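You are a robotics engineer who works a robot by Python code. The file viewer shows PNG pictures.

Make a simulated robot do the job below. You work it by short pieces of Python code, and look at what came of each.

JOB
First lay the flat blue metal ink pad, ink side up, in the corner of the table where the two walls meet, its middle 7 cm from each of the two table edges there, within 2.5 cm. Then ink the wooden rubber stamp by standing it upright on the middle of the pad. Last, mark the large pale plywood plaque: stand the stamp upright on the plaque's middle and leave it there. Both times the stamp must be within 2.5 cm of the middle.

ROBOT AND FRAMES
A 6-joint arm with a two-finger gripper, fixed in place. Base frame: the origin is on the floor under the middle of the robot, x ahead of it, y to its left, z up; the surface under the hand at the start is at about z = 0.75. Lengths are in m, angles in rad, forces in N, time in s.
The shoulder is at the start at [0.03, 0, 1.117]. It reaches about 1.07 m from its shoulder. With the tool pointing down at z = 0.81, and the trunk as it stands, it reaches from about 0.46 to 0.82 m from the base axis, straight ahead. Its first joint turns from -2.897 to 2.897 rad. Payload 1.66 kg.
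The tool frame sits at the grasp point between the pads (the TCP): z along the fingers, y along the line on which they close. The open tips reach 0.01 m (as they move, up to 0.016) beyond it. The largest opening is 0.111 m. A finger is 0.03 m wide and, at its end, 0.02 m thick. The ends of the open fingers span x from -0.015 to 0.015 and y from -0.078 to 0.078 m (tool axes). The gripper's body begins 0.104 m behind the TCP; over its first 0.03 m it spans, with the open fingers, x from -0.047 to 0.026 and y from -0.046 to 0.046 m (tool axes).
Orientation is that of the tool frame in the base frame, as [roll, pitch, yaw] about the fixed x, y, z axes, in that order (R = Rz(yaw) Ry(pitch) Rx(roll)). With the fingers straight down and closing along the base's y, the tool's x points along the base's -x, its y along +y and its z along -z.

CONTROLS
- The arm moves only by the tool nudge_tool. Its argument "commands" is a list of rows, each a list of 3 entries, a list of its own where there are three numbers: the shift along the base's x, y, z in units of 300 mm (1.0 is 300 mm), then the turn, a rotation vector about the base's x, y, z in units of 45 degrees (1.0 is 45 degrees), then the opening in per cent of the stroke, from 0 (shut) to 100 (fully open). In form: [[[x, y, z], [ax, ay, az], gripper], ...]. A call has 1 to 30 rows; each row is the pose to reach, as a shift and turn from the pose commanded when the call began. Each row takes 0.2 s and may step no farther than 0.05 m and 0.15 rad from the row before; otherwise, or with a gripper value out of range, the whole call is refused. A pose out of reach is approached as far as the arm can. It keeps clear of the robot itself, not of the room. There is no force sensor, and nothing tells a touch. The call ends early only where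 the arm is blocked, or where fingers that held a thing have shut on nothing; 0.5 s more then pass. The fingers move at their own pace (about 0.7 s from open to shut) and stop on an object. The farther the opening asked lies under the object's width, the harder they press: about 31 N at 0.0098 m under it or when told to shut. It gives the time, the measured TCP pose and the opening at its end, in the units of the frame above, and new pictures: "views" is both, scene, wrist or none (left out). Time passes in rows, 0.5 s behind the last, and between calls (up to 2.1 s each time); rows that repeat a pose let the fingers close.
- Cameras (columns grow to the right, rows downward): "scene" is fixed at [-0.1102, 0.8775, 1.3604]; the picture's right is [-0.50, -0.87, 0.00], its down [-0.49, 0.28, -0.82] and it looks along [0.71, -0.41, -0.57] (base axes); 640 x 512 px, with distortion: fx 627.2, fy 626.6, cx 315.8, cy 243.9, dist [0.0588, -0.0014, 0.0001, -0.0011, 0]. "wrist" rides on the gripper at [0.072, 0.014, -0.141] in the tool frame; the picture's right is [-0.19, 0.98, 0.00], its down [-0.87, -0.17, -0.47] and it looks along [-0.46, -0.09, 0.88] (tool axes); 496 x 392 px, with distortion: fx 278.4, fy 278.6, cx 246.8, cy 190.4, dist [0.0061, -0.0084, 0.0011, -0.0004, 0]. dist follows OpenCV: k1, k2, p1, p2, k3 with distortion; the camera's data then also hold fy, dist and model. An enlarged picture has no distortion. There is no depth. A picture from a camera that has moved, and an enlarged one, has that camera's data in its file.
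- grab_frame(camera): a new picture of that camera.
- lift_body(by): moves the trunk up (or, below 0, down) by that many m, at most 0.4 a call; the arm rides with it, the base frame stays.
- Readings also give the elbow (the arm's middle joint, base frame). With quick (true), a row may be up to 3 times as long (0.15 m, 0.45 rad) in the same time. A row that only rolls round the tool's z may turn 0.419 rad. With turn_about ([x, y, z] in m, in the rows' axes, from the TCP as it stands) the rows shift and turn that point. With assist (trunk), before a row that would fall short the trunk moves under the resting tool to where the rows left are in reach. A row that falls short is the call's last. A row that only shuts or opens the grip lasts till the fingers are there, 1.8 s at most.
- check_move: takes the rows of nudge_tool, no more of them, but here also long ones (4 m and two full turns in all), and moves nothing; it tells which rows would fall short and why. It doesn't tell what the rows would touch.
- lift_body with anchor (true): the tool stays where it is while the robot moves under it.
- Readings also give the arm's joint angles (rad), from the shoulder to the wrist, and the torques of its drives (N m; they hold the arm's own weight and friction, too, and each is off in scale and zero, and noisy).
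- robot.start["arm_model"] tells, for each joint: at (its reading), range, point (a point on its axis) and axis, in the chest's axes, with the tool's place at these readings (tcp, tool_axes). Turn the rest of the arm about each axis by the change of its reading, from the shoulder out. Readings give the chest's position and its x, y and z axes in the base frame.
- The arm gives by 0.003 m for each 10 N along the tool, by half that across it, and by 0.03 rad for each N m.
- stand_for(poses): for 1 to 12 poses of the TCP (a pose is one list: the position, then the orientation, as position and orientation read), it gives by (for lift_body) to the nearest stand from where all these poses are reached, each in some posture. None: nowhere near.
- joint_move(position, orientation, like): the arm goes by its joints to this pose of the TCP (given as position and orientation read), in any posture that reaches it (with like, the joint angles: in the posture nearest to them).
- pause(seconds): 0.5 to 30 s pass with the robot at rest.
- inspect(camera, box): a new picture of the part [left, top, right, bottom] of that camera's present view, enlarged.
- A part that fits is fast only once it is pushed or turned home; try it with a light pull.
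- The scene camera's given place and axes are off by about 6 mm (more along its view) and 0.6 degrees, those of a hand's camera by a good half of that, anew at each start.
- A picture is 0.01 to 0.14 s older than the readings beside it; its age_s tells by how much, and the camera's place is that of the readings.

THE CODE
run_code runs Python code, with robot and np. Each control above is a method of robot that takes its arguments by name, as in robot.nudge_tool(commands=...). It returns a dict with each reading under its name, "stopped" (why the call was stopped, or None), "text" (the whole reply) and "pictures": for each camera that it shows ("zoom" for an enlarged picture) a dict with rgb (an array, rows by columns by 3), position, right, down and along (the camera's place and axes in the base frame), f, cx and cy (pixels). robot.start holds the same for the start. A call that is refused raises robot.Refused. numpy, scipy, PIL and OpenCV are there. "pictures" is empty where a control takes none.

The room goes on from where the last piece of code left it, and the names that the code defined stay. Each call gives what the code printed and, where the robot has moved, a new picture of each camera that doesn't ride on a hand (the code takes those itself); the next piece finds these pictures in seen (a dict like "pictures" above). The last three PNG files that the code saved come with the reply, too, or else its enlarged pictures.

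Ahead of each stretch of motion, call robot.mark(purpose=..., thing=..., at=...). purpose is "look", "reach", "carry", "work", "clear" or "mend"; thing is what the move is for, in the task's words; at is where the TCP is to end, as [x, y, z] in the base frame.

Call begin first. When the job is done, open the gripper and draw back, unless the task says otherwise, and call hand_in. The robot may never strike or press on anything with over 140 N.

Request:
begin()

```text
The code runs in /workdir/runs/start0.
t: 0.0
position: [0.4372, 0.2482, 1.0915]
orientation: [-3.141, 0.0, 3.141]
width: 0.111
joint angles: [-0.546, 0.168, 0.0, 2.004, 0.0, 1.571, 0.546]
joint torques: [-0.84, -13.15, 0.44, -12.75, 0.09, -0.06, 0.03]
elbow: [0.083, 0.0319, 1.485]
trunk travel left (down, up): [-0.115, 0.475]
chest position: [-0.0001, -0.0002, 1.1179]
chest axes: [[1.0, 0.0004, 0.0], [-0.0004, 1.0, 0.0], [0.0, 0.0, 1.0]]
at 0 s; pictures: scene
```

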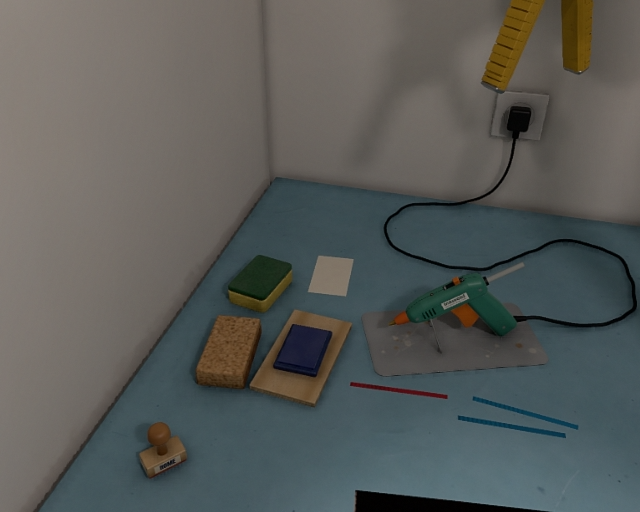

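```python
print(robot.start['text'])
print({k:v for k,v in robot.start.items() if k not in('pictures','text')})
p=robot.start['pictures']['scene']; print({k:v for k,v in p.items() if k!='rgb'})
z1=robot.inspect(camera='scene',box=[240,295,370,415])
z2=robot.inspect(camera='scene',box=[115,400,215,490])
w=robot.grab_frame(camera='wrist')
from PIL import Image
Image.fromarray(z1['pictures']['zoom']['rgb']).save('z1.png')
Image.fromarray(z2['pictures']['zoom']['rgb']).save('z2.png')
Image.fromarray(w['pictures']['wrist']['rgb']).save('w.png')
for r,k in((z1,'zoom'),(z2,'zoom'),(w,'wrist')):
    print({a:v for a,v in r['pictures'][k].items() if a!='rgb'}, r['pictures'][k]['rgb'].shape)
```

```text
t: 0.0
position: [0.4372, 0.2482, 1.0915]
orientation: [-3.141, 0.0, 3.141]
width: 0.111
joint angles: [-0.546, 0.168, 0.0, 2.004, 0.0, 1.571, 0.546]
joint torques: [-0.84, -13.15, 0.44, -12.75, 0.09, -0.06, 0.03]
elbow: [0.083, 0.0319, 1.485]
trunk travel left (down, up): [-0.115, 0.475]
chest position: [-0.0001, -0.0002, 1.1179]
chest axes: [[1.0, 0.0004, 0.0], [-0.0004, 1.0, 0.0], [0.0, 0.0, 1.0]]
{'stopped': None, 't': 0.0, 'position': [0.4372, 0.2482, 1.0915], 'orientation': [-3.141, 0.0, 3.141], 'width': 0.111, 'joint angles': [-0.546, 0.168, 0.0, 2.004, 0.0, 1.571, 0.546], 'joint torques': [-0.84, -13.15, 0.44, -12.75, 0.09, -0.06, 0.03], 'elbow': [0.083, 0.0319, 1.485], 'trunk travel left (down, up)': [-0.115, 0.475], 'chest position': [-0.0001, -0.0002, 1.1179], 'chest axes': [[1.0, 0.0004, 0.0], [-0.0004, 1.0, 0.0], [0.0, 0.0, 1.0]], 'arm_model': {'at': [-0.54699, 0.16738, 0.0, 2.00381, 0.0, 1.5708, 0.54664], 'range': [[-2.86234, 2.86234], [-0.90757, 1.46608], [0.0, 0.0], [0.48869, 2.9147], [-2.86234, 2.86234], [-2.00713, 2.00713], [-3.00197, 3.00197]], 'point': [[0.03,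 0.0, -0.1675], [0.03, 0.0, 0.0], [0.046, 0.0097, 0.1107], [0.0833, 0.0325, 0.3692], [0.3512, 0.1956, 0.2242], [0.4366, 0.2477, 0.2241], [0.4366, 0.2477, 0.1591]], 'axis': [[0.0, 0.0, -1.0], [0.0, 0.0, 0.0], [0.0, 0.0, 0.0], [0.0, 0.0, 0.0], [0.8541, 0.5202, 0.0], [-0.5202, 0.8541, -0.0001], [0.0, 0.0, -1.0]], 'slides': [False, False, False, False, False, False, False], 'tcp': [0.4366, 0.2477, -0.0257], 'tool_axes': [[-1.0, -0.0004, 0.0], [-0.0004, 1.0, 0.0], [0.0, 0.0, -1.0]]}}
{'position': array([-0.1102,  0.8775,  1.3604]), 'right': array([-0.5004, -0.8658,  0.    ]), 'down': array([-0.4898,  0.2831, -0.8246]), 'along': array([ 0.7139, -0.4126, -0.5658]), 'f': 627.2, 'cx': 315.8, 'cy': 243.9, 'fy': 626.6, 'dist': array([ 0.0588, -0.0014,  0.0001, -0.0011,  0.    ]), 'model': 'radial', 'age_s': 0.094}
{'position': array([-0.1102,  0.8775,  1.3604]), 'right': array([-0.5004, -0.8658,  0.    ]), 'down': array([-0.4898,  0.2831, -0.8246]), 'along': array([ 0.7139, -0.4126, -0.5658]), 'f': 2687.6, 'cx': 366.0, 'cy': -218.7, 'age_s': 0.094} (512, 640, 3)
{'position': array([-0.1102,  0.8775,  1.3604]), 'right': array([-0.5004, -0.8658,  0.    ]), 'down': array([-0.4898,  0.2831, -0.8246]), 'along': array([ 0.7139, -0.4126, -0.5658]), 'f': 3606.1, 'cx': 1177.6, 'cy': -889.4, 'age_s': 0.094} (512, 640, 3)
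{'position': array([0.365 , 0.2608, 1.2325]), 'right': array([0.189 , 0.982 , 0.0013]), 'down': array([ 0.8659, -0.1673,  0.4713]), 'along': array([ 0.463 , -0.0881, -0.8819]), 'f': 278.4, 'cx': 246.8, 'cy': 190.4, 'fy': 278.6, 'dist': array([ 0.0061, -0.0084,  0.0011, -0.0004,  0.    ]), 'model': 'radial', 'age_s': 0.044} (392, 496, 3)
at 0 s; pictures: z1.png, z2.png, w.png
```

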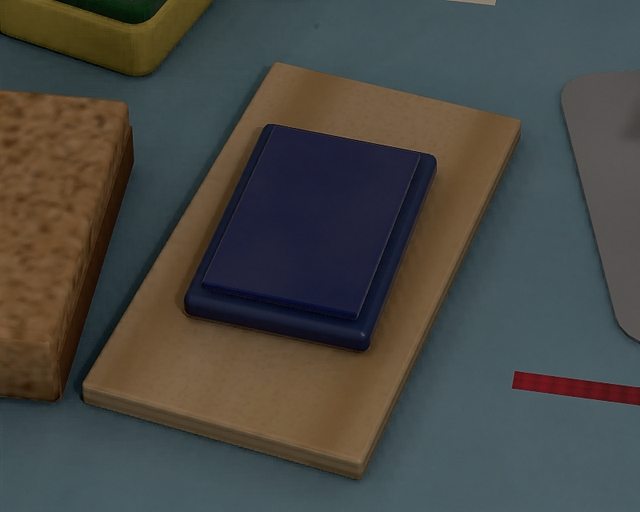

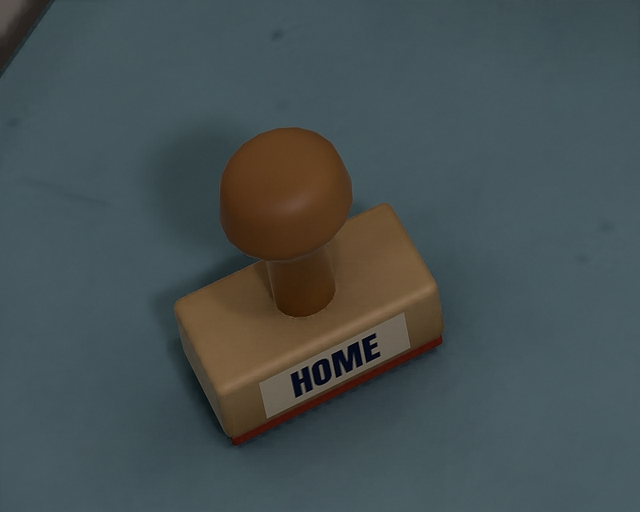

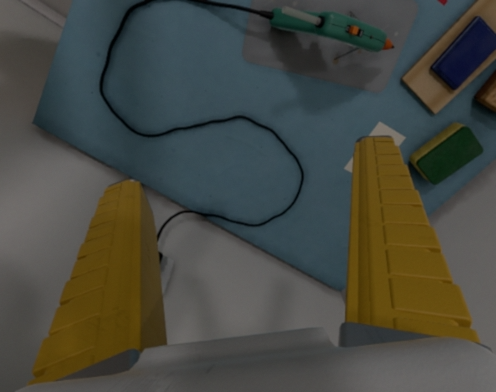

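```python
import cv2
def ray(p,u,v):
    K=np.array([[p['f'],0,p['cx']],[0,p.get('fy',p['f']),p['cy']],[0,0,1.]])
    if 'dist' in p:
        x,y=cv2.undistortPoints(np.array([[[u,v]]],float),K,np.array(p['dist']))[0,0]
    else:
        x,y=(u-p['cx'])/p['f'],(v-p['cy'])/p['f']
    d=np.array(p['right'])*x+np.array(p['down'])*y+np.array(p['along'])
    return np.array(p['position']),d/np.linalg.norm(d)
def onz(p,u,v,z):
    o,d=ray(p,u,v); return o+d*(z-o[2])/d[2]
def proj(p,X):
    X=np.array(X,float)-p['position']
    c=np.array([X@p['right'],X@p['down'],X@p['along']])
    K=np.array([[p['f'],0,p['cx']],[0,p.get('fy',p['f']),p['cy']],[0,0,1.]])
    return cv2.projectPoints(c.reshape(1,1,3),np.zeros(3),np.zeros(3),K,np.array(p.get('dist',np.zeros(5)),float))[0].ravel()
def tri(obs):
    A=np.zeros((3,3));b=np.zeros(3)
    rs=[ray(*o) for o in obs]
    for o,d in rs:
        M=np.eye(3)-np.outer(d,d);A+=M;b+=M@o
    X=np.linalg.solve(A,b)
    return X,[round(float(np.linalg.norm(np.cross(X-o,d))),4) for o,d in rs]
np.set_printoptions(precision=4,suppress=True)
S0=robot.start['pictures']['scene']; W0=w['pictures']['wrist']; Z1=z1['pictures']['zoom']; Z2=z2['pictures']['zoom']
for n,uv in dict(corner=(276,178),leftedge=(40,510),leftedge2=(160,341),backedge=(638,226),backedge2=(450,201)).items(): print(n,onz(S0,*uv,.75))
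for uv in [(276,63),(521,120),(362,466),(83,389)]: print('plaque',onz(Z1,*uv,.76))
for uv in [(272,125),(420,154),(358,316),(203,286)]: print('pad',onz(Z1,*uv,.775))
for uv in [(234,445),(442,343)]: print('stamp',onz(Z2,*uv,.75))
for n,uv in dict(c=(33,123),e=(340,291),e2=(440,208),e3=(494,162),e4=(72,0)).items(): print(n,onz(W0,*uv,.75))
def zoom(cam,box,name):
    p=robot.inspect(camera=cam,box=box)['pictures']['zoom']; Image.fromarray(p['rgb']).save(name); return p
WZ1=zoom('wrist',[376,0,496,120],'wz1.png')
Z3=zoom('scene',[220,135,340,231],'z3.png')
Z4=zoom('scene',[180,235,380,395],'z4.png')
```

```text
corner [0.9052 0.3839 0.75  ]
leftedge [0.3773 0.9294 0.75  ]
leftedge2 [0.5611 0.7408 0.75  ]
backedge [ 0.4231 -0.0895  0.75  ]
backedge2 [0.6572 0.1385 0.75  ]
plaque [0.5151 0.5517 0.76  ]
plaque [0.4486 0.4948 0.76  ]
plaque [0.3463 0.615  0.76  ]
plaque [0.4133 0.672  0.76  ]
pad [0.473  0.5757 0.775 ]
pad [0.4371 0.5412 0.775 ]
pad [0.3854 0.5938 0.775 ]
pad [0.4197 0.6282 0.775 ]
stamp [0.3549 0.8205 0.75  ]
stamp [0.3569 0.7772 0.75  ]
c [ 0.4172 -0.1268  0.75  ]
e [0.9333 0.3828 0.75  ]
e2 [0.7324 0.591  0.75  ]
e3 [0.6464 0.6776 0.75  ]
e4 [0.2651 0.0244 0.75  ]
at 0 s; pictures: wz1.png, z3.png, z4.png
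```

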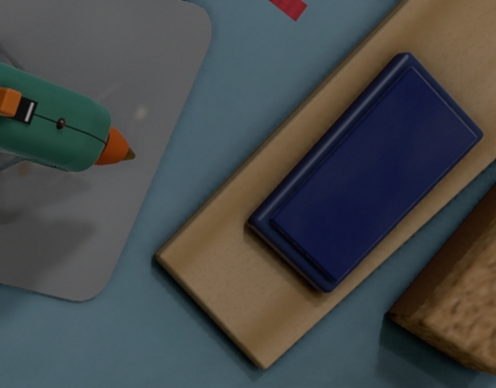

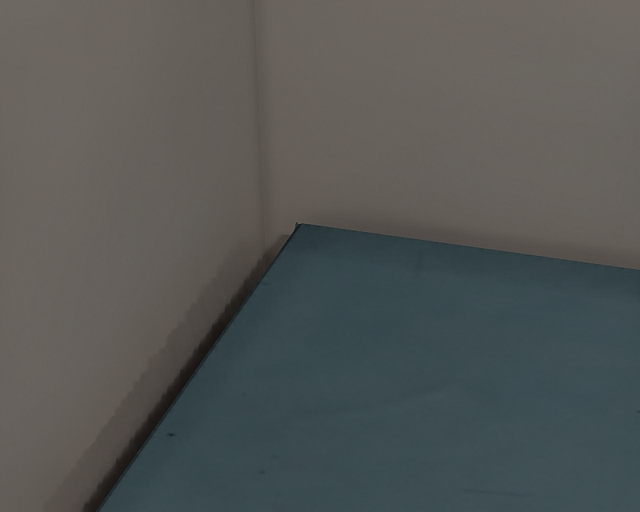

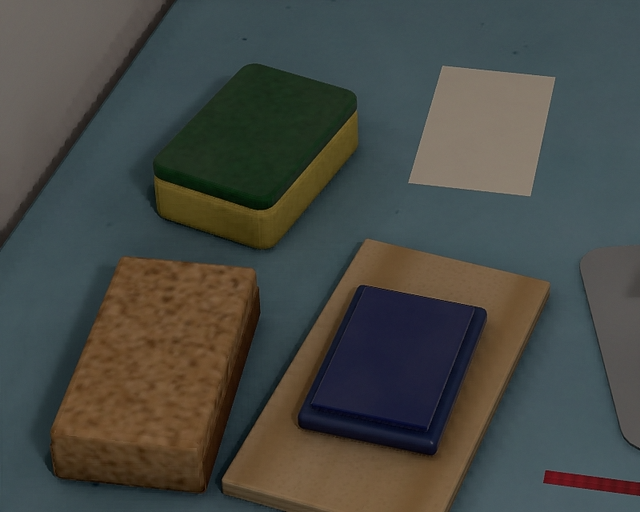

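```python
print('plaque far-left top',tri([(Z1,276,63),(WZ1,263,368)]))
print('plaque far-right top',tri([(Z1,521,120),(WZ1,155,256)]))
print('ink far-left',tri([(Z1,274,125),(WZ1,336,283)]))
print('ink far-right',tri([(Z1,420,154),(WZ1,271,222)]))
print('ink near-right',tri([(Z1,358,316),(WZ1,411,67)]))
print('ink near-left',tri([(Z1,203,286),(WZ1,478,138)]))
print('gun tip',tri([(S0,390,324),(WZ1,135,155)]))
print('paper',tri([(Z4,531,195),(W0,379.5,122)]),tri([(Z4,409,183),(W0,405.5,138)]),tri([(Z4,555,77),(W0,345,168)]))
print('red',tri([(Z1,513,389),(WZ1,308,6)]),tri([(Z1,516,372),(WZ1,297,21)]))
print('corner',onz(Z3,298,224,.75),onz(Z3,95,511,.75),onz(Z3,639,269,.75))
from scipy.spatial.transform import Rotation as Rot
def Rtool(yaw,tilt=0,tilt_az=None):
    # yaw (deg): turn about base z from the start orientation; tilt: fingers lean outward toward azimuth tilt_az
    R0=np.diag([-1.,1,-1]); R=Rot.from_euler('z',yaw,degrees=True).as_matrix()@R0
    az=np.radians(yaw if tilt_az is None else tilt_az)
    ax=np.array([np.sin(az),-np.cos(az),0])
    return Rot.from_rotvec(ax*np.radians(tilt)).as_matrix()@R
def pose(p,R): return [float(a) for a in p]+[float(a) for a in Rot.from_matrix(R).as_euler('xyz')]
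for tilt in (0,10,20,30):
  for yaw in (-45,45):
    try:
        r=robot.stand_for(poses=[pose([.815,.385,.765],Rtool(yaw,tilt))]); print(tilt,yaw,r['text'])
    except Exception as e: print(e)
for P in ([.43,.585,.77],[.37,.80,.80],[.815,.385,.82],[.815,.385,.86]):
    print(P,robot.stand_for(poses=[pose(P,Rtool(0,0))])['text'])
```

```text
plaque far-left top (array([0.5265, 0.55  , 0.7554]), [0.0051, 0.0051])
plaque far-right top (array([0.4596, 0.4916, 0.7534]), [0.0043, 0.0043])
ink far-left (array([0.4858, 0.5725, 0.7682]), [0.005, 0.005])
ink far-right (array([0.4507, 0.5379, 0.7671]), [0.0053, 0.0053])
ink near-right (array([0.3969, 0.5915, 0.7675]), [0.0046, 0.0046])
ink near-left (array([0.4319, 0.6265, 0.7681]), [0.0051, 0.0051])
gun tip (array([0.4073, 0.4657, 0.7809]), [0.0056, 0.0056])
paper (array([0.5251, 0.4617, 0.7472]), [0.0061, 0.0061]) (array([0.5628, 0.5079, 0.7476]), [0.0063, 0.0063]) (array([0.6003, 0.3998, 0.7488]), [0.0067, 0.0067])
red (array([0.3645, 0.556 , 0.7465]), [0.0047, 0.0047]) (array([0.3696, 0.5517, 0.7469]), [0.0046, 0.0046])
corner [0.9088 0.3822 0.75  ] [0.7646 0.5314 0.75  ] [0.8139 0.2882 0.75  ]
0 -45 by: None
0 45 by: None
10 -45 by: None
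10 45 by: None
20 -45 by: None
20 45 by: None
30 -45 by: None
30 45 by: -0.1
[0.43, 0.585, 0.77] by: 0.0
[0.37, 0.8, 0.8] by: None
[0.815, 0.385, 0.82] by: None
[0.815, 0.385, 0.86] by: None
at 0 s; pictures: scene
```

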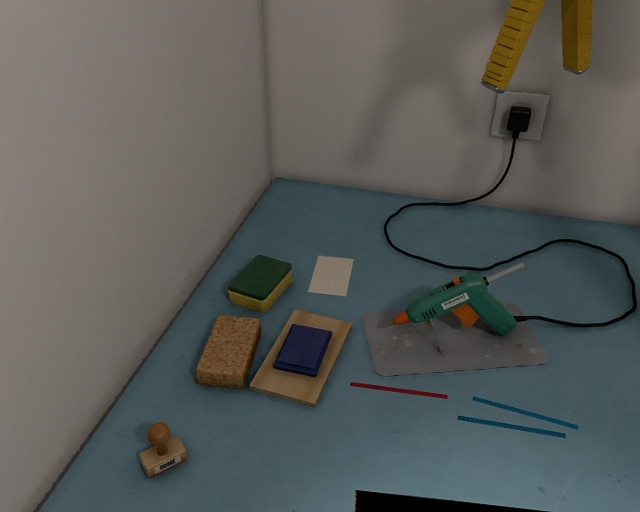

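```python
ZF=zoom('scene',[470,0,600,104],'zf.png')
WF1=zoom('wrist',[85,150,165,214],'wf1.png')
WF2=zoom('wrist',[338,110,418,174],'wf2.png')
```

```text
at 0 s; pictures: zf.png, wf1.png, wf2.png
```

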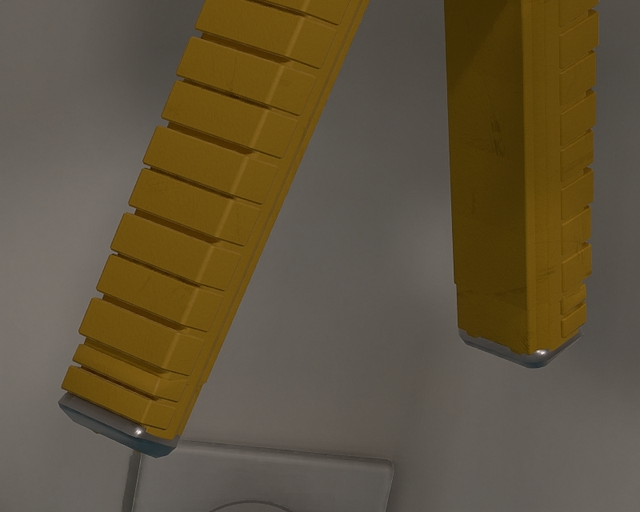

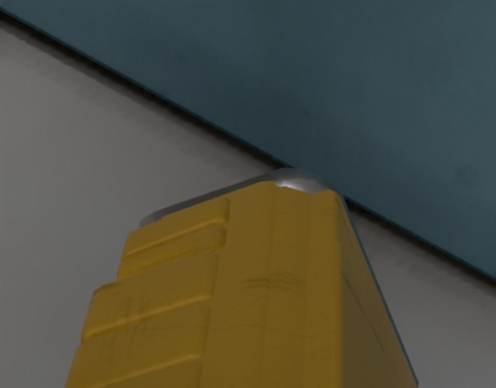

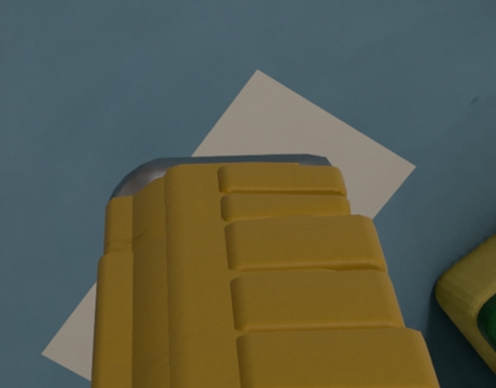

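```python
def Rof(r): return Rot.from_euler('xyz',r['orientation']).as_matrix()
def ontoolx(p,u,v,r,x):
    o,d=ray(p,u,v);R=Rof(r);o=R.T@(o-np.array(r['position']));d=R.T@d
    return o+d*(x-o[0])/d[0]
st=robot.start
for uv in [(180,440),(207,383),(368,0),(148,428),(315,0),(527,352),(522,0),(584,328),(598,10)]: print('ZF',uv,ontoolx(ZF,*uv,st,.013))
for uv in [(458,330),(445,0),(62,388),(200,10)]: print('ZF-',uv,ontoolx(ZF,*uv,st,-.013))
for uv in [(340,195),(127,235),(340,385)]: print('WF1',uv,ontoolx(WF1,*uv,st,.013))
for uv in [(135,197),(343,170),(133,385)]: print('WF2',uv,ontoolx(WF2,*uv,st,.013))
for uv in [(141,345),(360,320)]: print('W0',uv,ontoolx(W0,*uv,st,.015))
# stamp
zt=.748
A=onz(Z2,234,445,zt);B=onz(Z2,442,343,zt);print(A,B,np.linalg.norm(A-B))
for z in (.765,.767,.769,.771,.773):
    c=[onz(Z2,*uv,z) for uv in [(218,394),(438,287),(388,203),(174,303)]]
    print(z,np.array(c)[:,:2].ravel(),np.mean(c,0))
for z in (.79,.795,.80,.805,.81): print('knob',z,onz(Z2,286,193,z))
D=np.linalg.norm(onz(Z2,286,193,.8)-Z2['position']);print(D,131/Z2['f']*((onz(Z2,286,193,.8)-Z2['position'])@Z2['along']))
for tilt in (16,18,20,22,24,26):
    print(tilt,[robot.stand_for(poses=[pose([.822,.385,z],Rtool(y,tilt))])['text'] for y in (26,35,45) for z in (.77,.85)])
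```

```text
ZF (180, 440) [0.013  0.0489 0.0168]
ZF (207, 383) [0.013  0.043  0.0032]
ZF (368, 0) [ 0.013   0.0119 -0.085 ]
ZF (148, 428) [0.013  0.0609 0.0114]
ZF (315, 0) [ 0.013   0.0299 -0.0871]
ZF (527, 352) [ 0.013  -0.0762  0.0161]
ZF (522, 0) [ 0.013  -0.0428 -0.0784]
ZF (584, 328) [ 0.013  -0.0973  0.0132]
ZF (598, 10) [ 0.013  -0.0722 -0.0725]
ZF- (458, 330) [-0.013  -0.0793  0.0184]
ZF- (445, 0) [-0.013  -0.0463 -0.0726]
ZF- (62, 388) [-0.013   0.0662  0.0084]
ZF- (200, 10) [-0.013   0.0397 -0.0806]
WF1 (340, 195) [ 0.013  -0.0618  0.0043]
WF1 (127, 235) [ 0.013  -0.0833  0.0038]
WF1 (340, 385) [ 0.013  -0.0485 -0.0331]
WF2 (135, 197) [0.013  0.0639 0.005 ]
WF2 (343, 170) [0.013  0.081  0.0027]
WF2 (133, 385) [ 0.013   0.0513 -0.0303]
W0 (141, 345) [ 0.015  -0.0238 -0.1001]
W0 (360, 320) [ 0.015   0.0267 -0.1007]
[0.3564 0.8203 0.748 ] [0.3584 0.7769 0.748 ] 0.043485494140995846
0.765 [0.3559 0.8211 0.3582 0.7757 0.3826 0.7773 0.3806 0.8221] [0.3694 0.799  0.765 ]
0.767 [0.3544 0.8213 0.3566 0.7761 0.381  0.7776 0.379  0.8223] [0.3677 0.7993 0.767 ]
0.769 [0.3528 0.8214 0.3551 0.7764 0.3793 0.778  0.3773 0.8225] [0.3661 0.7996 0.769 ]
0.771 [0.3513 0.8216 0.3535 0.7768 0.3777 0.7783 0.3757 0.8226] [0.3645 0.7998 0.771 ]
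0.773 [0.3497 0.8218 0.3519 0.7771 0.376  0.7786 0.374  0.8228] [0.3629 0.8001 0.773 ]
knob 0.79 [0.3741 0.7979 0.79  ]
knob 0.795 [0.3699 0.7986 0.795 ]
knob 0.8 [0.3657 0.7993 0.8   ]
knob 0.805 [0.3614 0.8    0.805 ]
knob 0.81 [0.3572 0.8007 0.81  ]
0.7393277537263677 0.025032044051378342
16 ['by: None', 'by: None', 'by: None', 'by: None', 'by: None', 'by: None']
18 ['by: None', 'by: None', 'by: None', 'by: None', 'by: None', 'by: None']
20 ['by: None', 'by: None', 'by: None', 'by: None', 'by: None', 'by: None']
22 ['by: None', 'by: None', 'by: None', 'by: None', 'by: None', 'by: None']
24 ['by: None', 'by: None', 'by: None', 'by: None', 'by: None', 'by: None']
26 ['by: -0.1', 'by: 0.0', 'by: -0.1', 'by: 0.0', 'by: None', 'by: None']
at 0 s; pictures: scene
```

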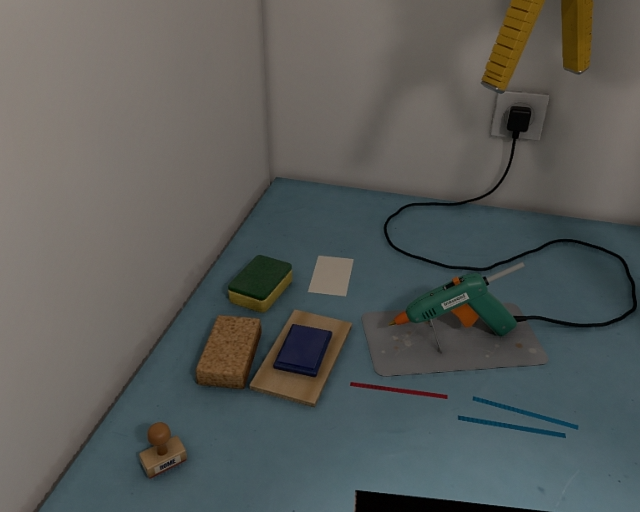

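```python
cmd={'p':np.array(st['position']),'R':Rtool(0),'g':100.}
def row(p,R,g):
    return [((np.array(p)-cmd['p'])/.3).tolist(),(Rot.from_matrix(R@cmd['R'].T).as_rotvec()/(np.pi/4)).tolist(),float(g)]
for tilt in (24,27,30,33):
  for y in (26,45):
    r=robot.check_move(commands=[row([.44,.59,.87],Rtool(-45,tilt),100),row([.44,.59,.775],Rtool(-45,tilt),100),row([.44,.59,.87],Rtool(-45,tilt),100),row([.8,.385,.83],Rtool(y,tilt),100),row([.825,.388,.765],Rtool(y,tilt),100)])
    print(tilt,y,r['text'])
for tilt in (20,24,27):
  for y in (67,92):
    r=robot.check_move(commands=[row([.37,.75,.9],Rtool(y,tilt),100),row([.375,.805,.80],Rtool(y,tilt),100)])
    print('stamp',tilt,y,r['text'])
```

```text
24 26 would fall short: row 5 (row 5: joint 2 at its end (1 is at the shoulder); short by 0.007 m and 0.0 rad; the last pose is in reach with the trunk moved by -0.05 m; with assist the robot looks for a place from which the rows are in reach)
24 45 would fall short: row 5 (row 5: joint 2 at its end (1 is at the shoulder); short by 0.013 m and 0.0 rad; the last pose is in reach with the trunk moved by -0.05 m; with assist the robot looks for a place from which the rows are in reach)
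27 26 every row is in reach
27 45 would fall short: row 5 (row 5: joint 2 at its end (1 is at the shoulder); short by 0.004 m and 0.0 rad; the last pose is in reach with the trunk moved by -0.05 m; with assist the robot looks for a place from which the rows are in reach)
30 26 every row is in reach
30 45 every row is in reach
33 26 every row is in reach
33 45 every row is in reach
stamp 20 67 every row is in reach
stamp 20 92 every row is in reach
stamp 24 67 every row is in reach
stamp 24 92 every row is in reach
stamp 27 67 every row is in reach
stamp 27 92 every row is in reach
at 0 s; pictures: scene
```

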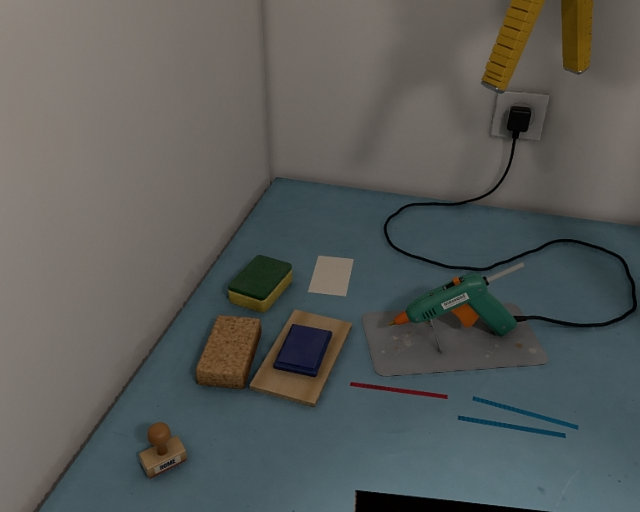

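```python
zt=.75
ink=np.array([onz(Z1,*uv,.771) for uv in [(274,125),(420,154),(358,316),(203,286)]]);c=ink.mean(0)
u=(ink[0]+ink[1]-ink[2]-ink[3]);u/=np.linalg.norm(u);v=np.array([-u[1],u[0],0]);print(c,u,np.degrees(np.arctan2(u[1],u[0])))
def loc(X): return np.array([(X-c)@u,(X-c)@v,X[2]])
for X in ink: print('ink',loc(X))
for uv in [(184,313),(369,351)]: print('pad bottom',loc(onz(Z1,*uv,.758)))
for uv in [(183,298),(372,336),(438,157),(265,124)]: print('pad top',loc(onz(Z1,*uv,.767)))
for uv in [(276,63),(521,120),(362,466),(83,389)]: print('plaque',loc(onz(Z1,*uv,.757)))
for uv in [(362,480),(84,403)]: print('plaque b',loc(onz(Z1,*uv,.75)))
for uv in [(58,401),(133,160)]: print('cork b',loc(onz(Z1,*uv,.75)))
for z in (.77,.775,.78):
  for uv in [(55,342),(128,102)]: print('cork t',loc(onz(Z1,*uv,z)))
```

```text
[0.4324 0.5826 0.771 ] [ 0.7039 -0.7103  0.    ] -45.25784113149906
ink [0.0379 0.0247 0.771 ]
ink [ 0.037  -0.0247  0.771 ]
ink [-0.0373 -0.0244  0.771 ]
ink [-0.0376  0.0244  0.771 ]
pad bottom [-0.0379  0.0309  0.758 ]
pad bottom [-0.0382 -0.0281  0.758 ]
pad top [-0.0403  0.0301  0.767 ]
pad top [-0.0404 -0.0296  0.767 ]
pad top [ 0.0414 -0.0297  0.767 ]
pad top [0.0419 0.0291 0.767 ]
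plaque [0.0835 0.0381 0.757 ]
plaque [ 0.077  -0.0496  0.757 ]
plaque [-0.0812 -0.0377  0.757 ]
plaque [-0.0745  0.0505  0.757 ]
plaque b [-0.0803 -0.0374  0.75  ]
plaque b [-0.0737  0.0509  0.75  ]
cork b [-0.075   0.0587  0.75  ]
cork b [0.0314 0.0722 0.75  ]
cork t [-0.0703  0.0601  0.77  ]
cork t [0.0372 0.075  0.77  ]
cork t [-0.0747  0.0581  0.775 ]
cork t [0.0318 0.0728 0.775 ]
cork t [-0.0791  0.056   0.78  ]
cork t [0.0265 0.0707 0.78  ]
at 0 s; pictures: none, as the robot has not moved
```

```python
from scipy.interpolate import PchipInterpolator
cmd.update(yaw=0.,tilt=0.)
def plan(wps,vmax=.042,wmax=.13,nmin=3,ease=True):
    # wps: list of (pos, yaw, tilt, grip); a smooth path from the commanded pose
    Q=np.array([[*cmd['p'],cmd['yaw'],cmd['tilt'],cmd['g']]]+[[*p,y,t,g] for p,y,t,g in wps],float)
    def cost(a,b): return max(np.linalg.norm(a[:3]-b[:3])/vmax,np.radians(np.linalg.norm(a[3:5]-b[3:5]))/wmax,1e-6)
    s=np.r_[0,np.cumsum([cost(a,b) for a,b in zip(Q[:-1],Q[1:])])]
    f=PchipInterpolator(s,Q);ss=np.linspace(0,s[-1],400);D=f(ss)
    L=np.r_[0,np.cumsum([cost(a,b) for a,b in zip(D[:-1],D[1:])])]
    n=nmin
    while True:
        k=np.arange(n)+.5;wt=np.minimum(1,np.minimum(k/2.,(n-k)/2.5)) if ease else np.ones(n)
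        if (wt/wt.sum()*L[-1]).max()<=1: break
        n+=1
    return f(np.interp(np.cumsum(wt)/wt.sum()*L[-1],L,ss))
def rows_of(P): return [row(q[:3],Rtool(q[3],q[4]),np.clip(q[5],0,100)) for q in P]
def go(P,views='wrist',check=True):
    rows=rows_of(P)
    if check:
        t=robot.check_move(commands=rows)['text']
        if 'every row is in reach' not in t: raise RuntimeError(t)
    r=robot.nudge_tool(commands=rows,views=views) if views else robot.nudge_tool(commands=rows)
    q=P[-1];cmd.update(p=np.array(q[:3]),yaw=q[3],tilt=q[4],g=q[5],R=Rtool(q[3],q[4]))
    print(len(rows),'rows; stopped',r['stopped'],'pos',r['position'],'err',np.array(r['position'])-cmd['p'],'roterr',Rot.from_matrix(Rof(r)@cmd['R'].T).as_rotvec(),'width',r['width'],'q',r['joint angles'],'tq',r['joint torques'])
    return r
G=np.array([.439,.588,.778]);pre=G-.09*Rtool(-45,30)[:,2]
P=plan([([.425,.53,1.0],-30,20,80),(pre,-45.3,30,68)]);print(P)
robot.mark(purpose='reach',thing='blue metal ink pad',at=pre.tolist())
r1=go(P)
W1=r1['pictures']['wrist'];Image.fromarray(W1['rgb']).resize((992,784),Image.LANCZOS).save('w1.png')
```

```text
[[  0.4372   0.2583   1.0914  -0.8974   0.6043  99.4555]
 [  0.4369   0.2884   1.0898  -3.6277   2.4406  97.779 ]
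 [  0.4362   0.3282   1.0848  -7.3545   4.942   95.442 ]
 [  0.4351   0.3675   1.0763 -11.1791   7.5027  92.9844]
 [  0.4335   0.4059   1.0646 -15.1057  10.1246  90.3984]
 [  0.4315   0.4432   1.0498 -19.1478  12.8158  87.6689]
 [  0.4292   0.4792   1.0319 -23.3338  15.5943  84.7697]
 [  0.4265   0.5135   1.0113 -27.7171  18.4939  81.6545]
 [  0.4233   0.5454   0.987  -32.2349  21.4713  78.3509]
 [  0.4195   0.5708   0.9562 -36.15    24.0401  75.3735]
 [  0.4153   0.5913   0.9219 -39.607   26.2991  72.6535]
 [  0.4108   0.6083   0.8857 -42.8151  28.3877  70.0566]
 [  0.4081   0.6171   0.8634 -44.6816  29.5992  68.5154]
 [  0.4072   0.6198   0.8559 -45.3     30.      68.    ]]
14 rows; stopped None pos [0.4059, 0.619, 0.8544] err [-0.0013 -0.0008 -0.0015] roterr [0.0001 0.0008 0.0027] width 0.0755 q [-1.183, 1.264, 0.0, 2.046, -0.487, 1.766, 1.922] tq [-1.07, -26.45, 0.3, -11.52, -0.82, 0.2, -0.01]
at 3 s; pictures: scene, w1.png
```

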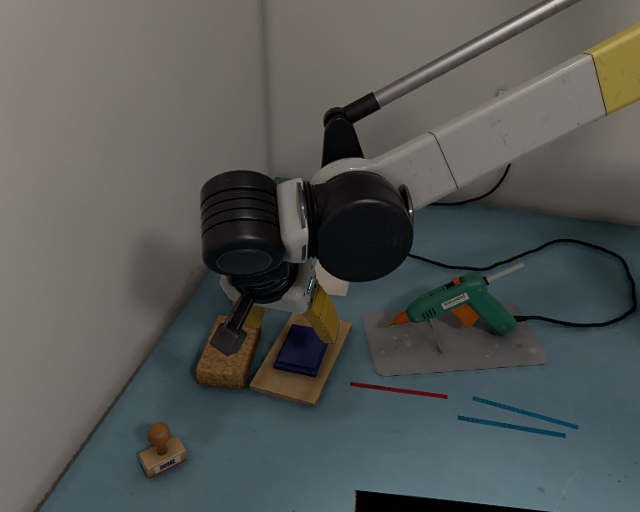

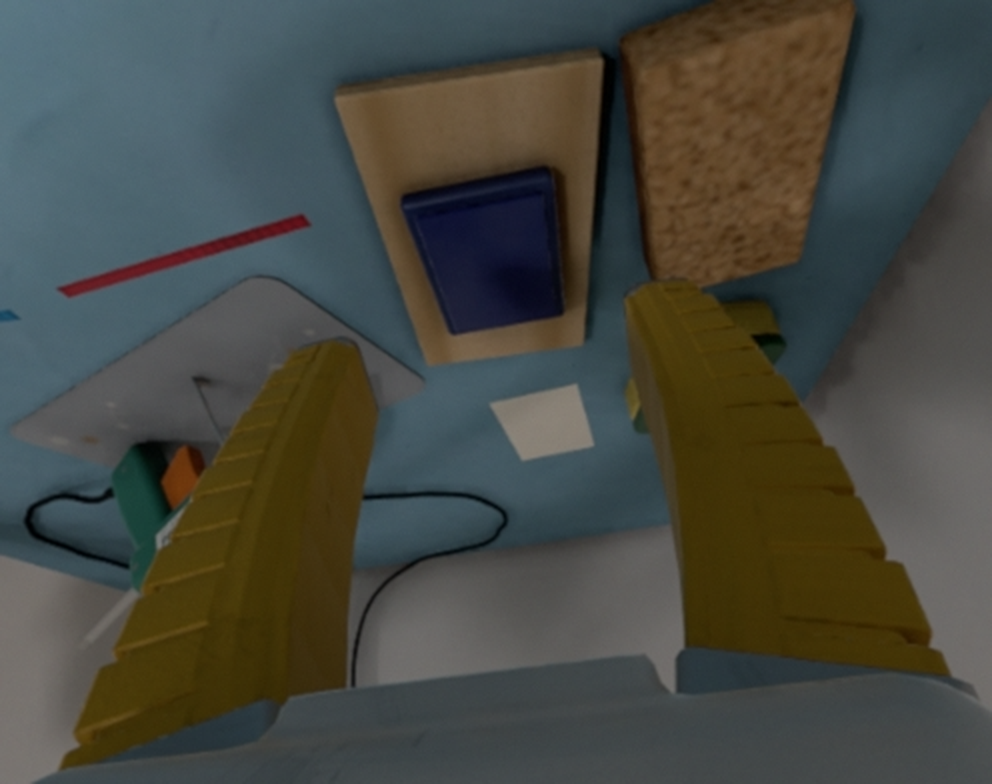

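```python
def zoom2(cam,box,name,k=2,gain=1.6):
    p=robot.inspect(camera=cam,box=box)['pictures']['zoom']
    im=Image.fromarray(np.clip(p['rgb'].astype(float)*gain,0,255).astype('uint8'));im.resize((im.width*k,im.height*k),Image.LANCZOS).save(name); return p
W1a=zoom2('wrist',[135,15,355,189],'a.png')
W1b=zoom2('wrist',[140,120,360,294],'b.png')
S1a=zoom2('scene',[230,280,390,408],'c.png')
```

```text
at 3 s; pictures: a.png, b.png, c.png
```

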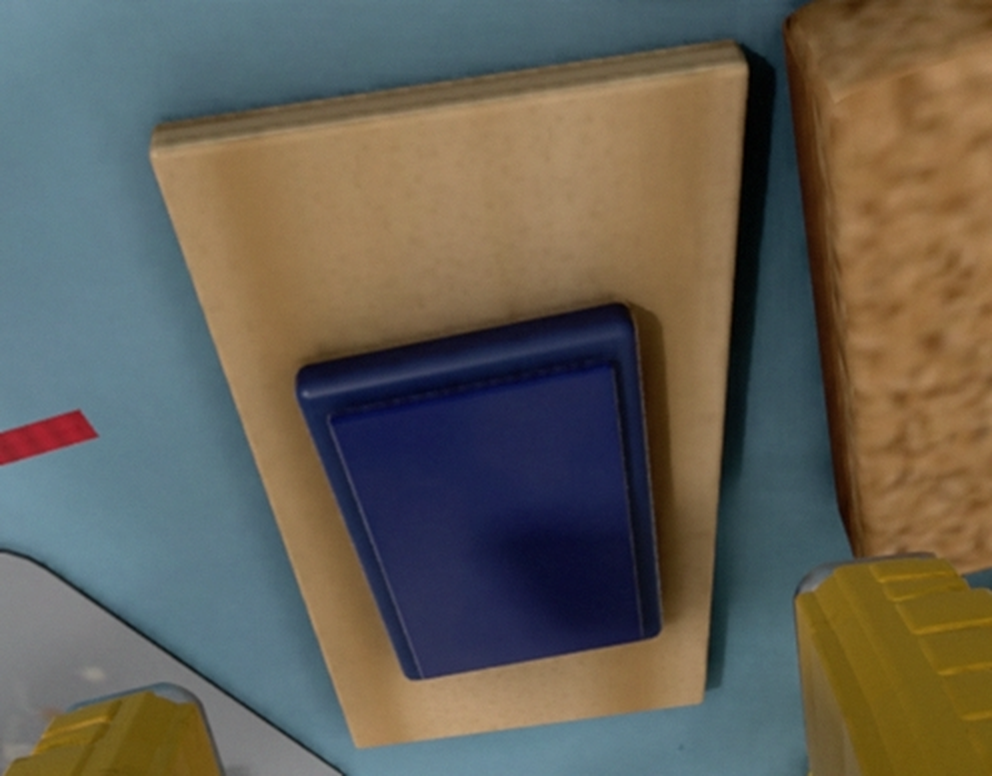

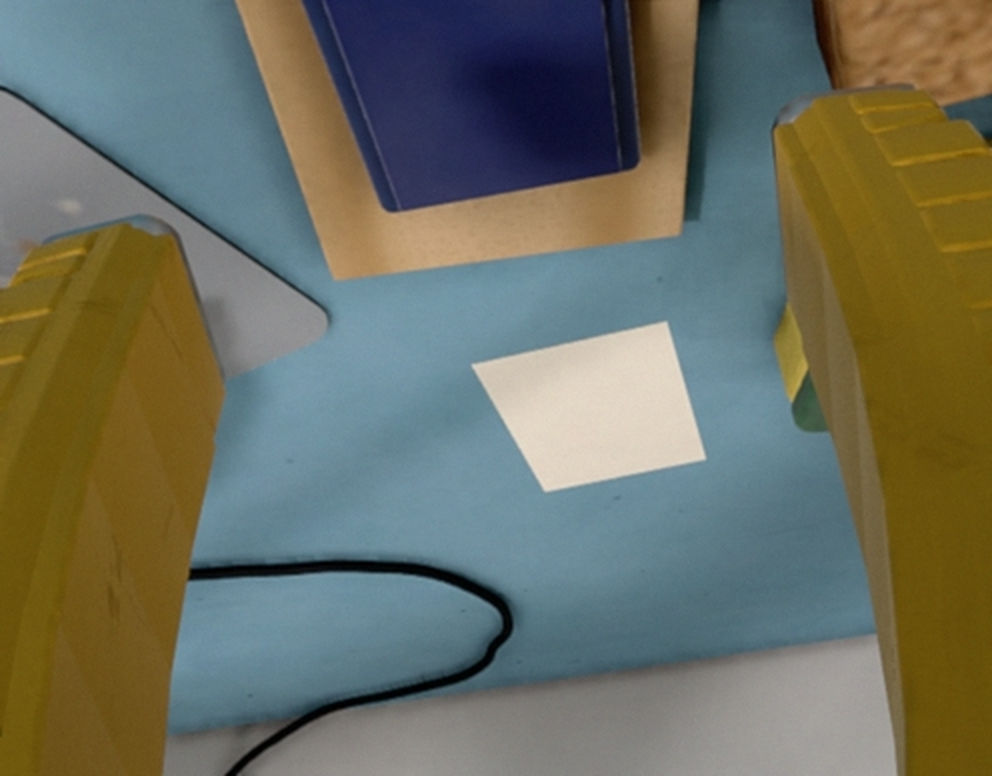

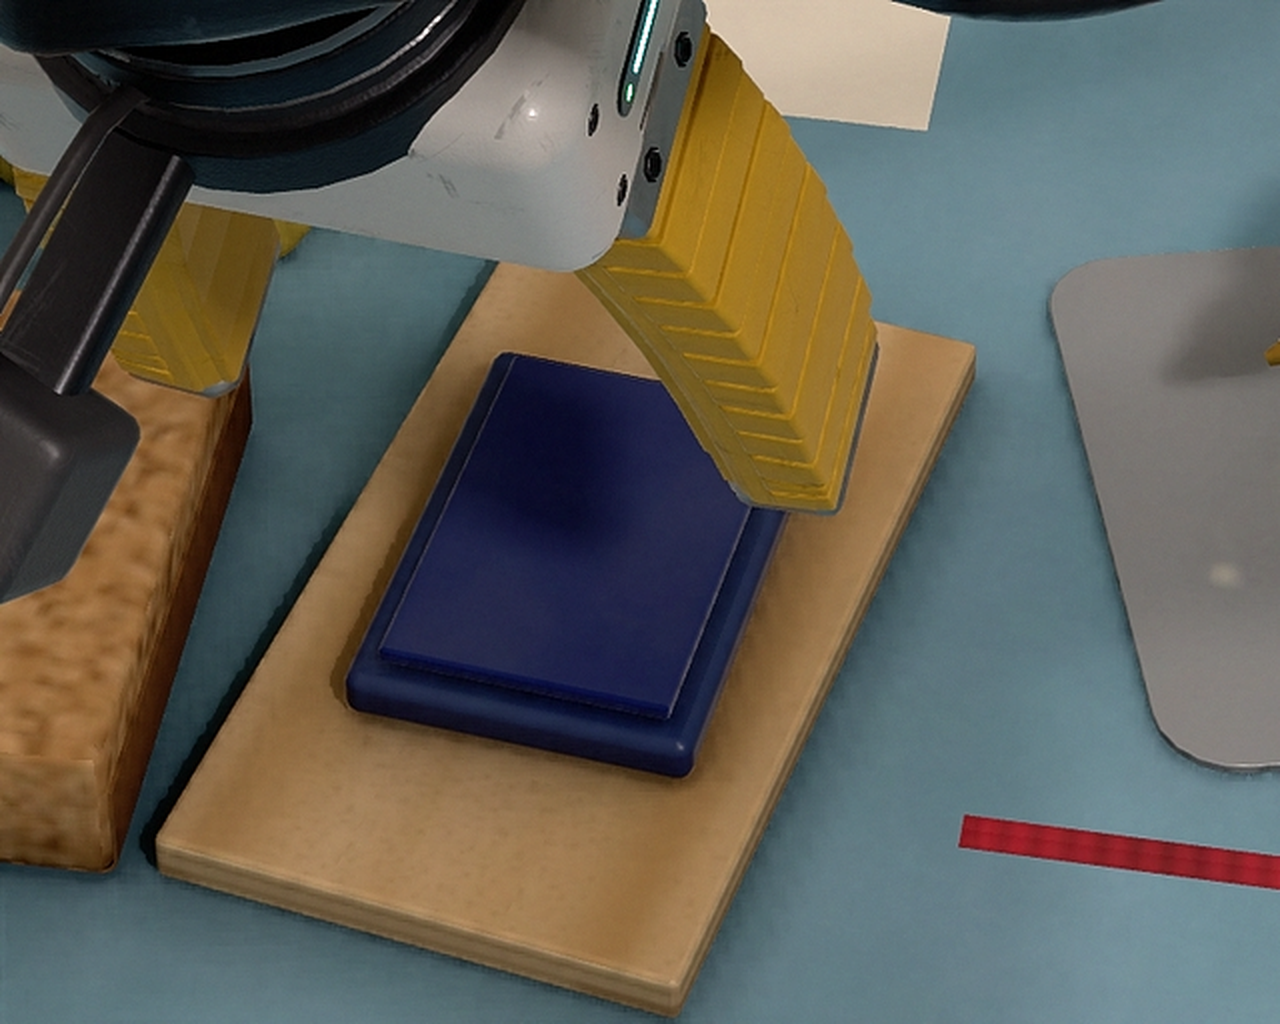

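```python
from scipy.optimize import least_squares
def h(u,v): return ((u+.5)/2-.5,(v+.5)/2-.5)
OBS=[] # (name, pic, view id, uv)
def add(pic,vid,k,**pts):
    for n,uv in pts.items(): OBS.append((n,pic,vid,h(*uv) if k==2 else uv))
add(Z1,'s',1,qFL=(276,62),qFR=(521,120),qNR=(362,466),qNL=(82,387),iFL=(275,125),iFR=(420,153),iNR=(358,315),iNL=(203,285),tRn=(512,388),tRf=(515,371))
add(Z4,'s',1,tPNR=(531,195),tPNL=(409,183),tPFR=(555,77),tPFL=(443,66))
add(WZ1,'w0',1,qFL=(263,369),qFR=(155,256),iFL=(336,283),iFR=(271,222),iNR=(411,67),iNL=(478,138),tRn=(308,6),tRf=(297,21))
add(WF2,'w0',1,tPNR=(258,69),tPNL=(416,167),tPFR=(40,353))
add(W1a,'w1',2,qFL=(704,704),qFR=(356,748),qNR=(150,155),qNL=(748,66),iFL=(643,638),iFR=(422,678),iNR=(330,420),iNL=(612,367),tRn=(80,408),tRf=(99,436))
add(W1b,'w1',2,tPNR=(471,365),tPNL=(667,321),tPFR=(545,492),tPFL=(706,459))
# finger-tip features: yellow end of the pad side, camera-side corner
FING=[('f0',1,WF2,'w0',st,(135,197)),('f0',-1,WF1,'w0',st,(340,195)),('f0',1,ZF,'s',st,(178,440)),('f0',-1,ZF,'s',st,(527,352)),
      ('f1',1,W1b,'w1',r1,h(778,126)),('f1',-1,W1b,'w1',r1,h(176,236))]
VI={'w0':0,'w1':1}
def camray(pic,uv):
    o,d=ray(pic,*uv);C=np.array([pic['right'],pic['down'],pic['along']]).T
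    return o,C,C.T@d
def corr(x,vid,o,C,dc):
    if vid=='s': e=x[0:6]
    else: e=x[6:12]+x[13+6*VI[vid]:19+6*VI[vid]] if vid in VI else x[6:12]
    return o+C@e[:3],C@Rot.from_rotvec(e[3:]).apply(dc)
def BA():
    names=sorted({o[0] for o in OBS});fn=sorted({f[0] for f in FING});nb=13+6*len(VI)
    X0=[tri([(o[1],*o[3]) for o in OBS if o[0]==n])[0] for n in names]
    x0=np.r_[np.zeros(12),.75,np.zeros(6*len(VI)),np.ravel(X0),np.tile([.013,.05,.01],len(fn))]
    pre_=[(names.index(n),vid,camray(pic,uv)) for n,pic,vid,uv in OBS]
    pf=[(fn.index(n),s,vid,camray(pic,uv),np.array(r['position']),Rof(r)) for n,s,pic,vid,r,uv in FING]
    def res(x):
        X=x[nb:nb+3*len(names)].reshape(-1,3);F=x[nb+3*len(names):].reshape(-1,3);R=[]
        for i,vid,cr in pre_:
            o,d=corr(x,vid,*cr);e=X[i]-o;R+=list(np.cross(e/np.linalg.norm(e),d)/(.0006 if vid=='s' else .0015))
        for i,s,vid,cr,p,Rt in pf:
            o,d=corr(x,vid,*cr);e=p+Rt@(F[i]*[1,s,1])-o;R+=list(np.cross(e/np.linalg.norm(e),d)/(.0015 if vid=='s' else .003))
        R+=list(x[0:6]/[.004,.004,.008,.007,.007,.007])+list(x[6:12]/[.0025,.0025,.004,.004,.004,.004])+[(x[12]-.75)/.005]
        R+=list(x[13:nb]/np.tile([.0005]*3+[.001]*3,len(VI)))
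        for i,n in enumerate(names):
            if n[0]=='t': R.append((X[i,2]-x[12])/.0004)
        for g in 'qi':
            zz=np.array([X[i,2] for i,n in enumerate(names) if n[0]==g]);R+=list((zz-zz.mean())/.0003)
        for f in F: R+=[(f[0]-.014)/.002,(f[2]-.009)/.003]
        return np.array(R)
    s=least_squares(res,x0,x_scale=.001);x=s.x
    sd=np.sqrt(np.diag(np.linalg.inv(s.jac.T@s.jac)))
    print('cost',s.cost,'scene',x[:6],'wrist',x[6:12],'table',x[12],sd[12],'fing',x[nb+3*len(names):])
    PT={n:x[nb+3*i:nb+3*i+3] for i,n in enumerate(names)}
    for i,n in enumerate(names): print(n,PT[n],sd[nb+3*i:nb+3*i+3])
    return x,PT
xb,PT=BA()
def conz(pic,vid,uv,z):
    o,d=corr(xb,vid,*camray(pic,uv));return o+d*(z-o[2])/d[2]
zt=xb[12]
print('pad',np.mean([PT[n] for n in PT if n[0]=='i'],0),'plaque',np.mean([PT[n] for n in PT if n[0]=='q'],0))
print('corner',conz(Z3,'s',(298,224),zt),conz(Z3,'s',(95,511),zt),conz(Z3,'s',(639,269),zt))
print([conz(W0,'w0',uv,zt) for uv in [(33,123),(340,291),(440,208),(494,162)]],[conz(S0,'s',uv,zt) for uv in [(40,510),(638,226)]])
```

```text
cost 13.911553454543037 scene [-0.0001 -0.0007 -0.0023  0.0031 -0.0058 -0.007 ] wrist [-0.0016 -0.0022  0.0039  0.0063  0.0006 -0.0001] table 0.7480921234634262 0.001598927345146622 fing [0.0151 0.0621 0.0078 0.0133 0.0389 0.0091]
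iFL [0.4852 0.5733 0.7677] [0.0012 0.0014 0.0016]
iFR [0.45   0.5381 0.7677] [0.0012 0.0014 0.0016]
iNL [0.4318 0.6267 0.7678] [0.0012 0.0015 0.0017]
iNR [0.3967 0.5919 0.7677] [0.0013 0.0015 0.0016]
qFL [0.5273 0.5509 0.7554] [0.0011 0.0014 0.0016]
qFR [0.4592 0.4922 0.7553] [0.0012 0.0014 0.0016]
qNL [0.4226 0.6723 0.7553] [0.0012 0.0016 0.0017]
qNR [0.3547 0.6136 0.7553] [0.0013 0.0015 0.0017]
tPFL [0.6392 0.4462 0.7481] [0.0014 0.0015 0.0016]
tPFR [0.6014 0.3998 0.7481] [0.0011 0.0013 0.0016]
tPNL [0.5618 0.5096 0.748 ] [0.001  0.0014 0.0016]
tPNR [0.5239 0.4629 0.7482] [0.0011 0.0013 0.0016]
tRf [0.3693 0.5516 0.7481] [0.0013 0.0014 0.0016]
tRn [0.3641 0.5561 0.748 ] [0.0013 0.0014 0.0016]
pad [0.4409 0.5825 0.7677] plaque [0.441  0.5822 0.7553]
corner [0.9244 0.3842 0.7481] [0.7761 0.5342 0.7481] [0.8295 0.288  0.7481]
[array([ 0.4136, -0.1244,  0.7481]), array([0.9231, 0.3812, 0.7481]), array([0.7257, 0.588 , 0.7481]), array([0.6408, 0.6744, 0.7481])] [array([0.3797, 0.9326, 0.7481]), array([ 0.4383, -0.099 ,  0.7481])]
at 3 s; pictures: none, as the robot has not moved
```

```python
G=np.array([.443,.5817,.778])
P=plan([(G,-45.2,30,68)],vmax=.03)
robot.mark(purpose='reach',thing='blue metal ink pad',at=G.tolist())
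r2=go(P)
W2a=zoom2('wrist',[120,70,380,275],'a.png')
S2a=zoom2('scene',[245,305,365,401],'c.png')
```

```text
6 rows; stopped None pos [0.4423, 0.5803, 0.7772] err [-0.0007 -0.0014 -0.0008] roterr [0.0001 0.0008 0.002 ] width 0.0755 q [-1.119, 1.351, 0.0, 2.206, -0.499, 1.737, 1.866] tq [-1.0, -26.58, 0.48, -10.98, -0.7, 0.01, -0.01]
at 5 s; pictures: scene, a.png, c.png
```

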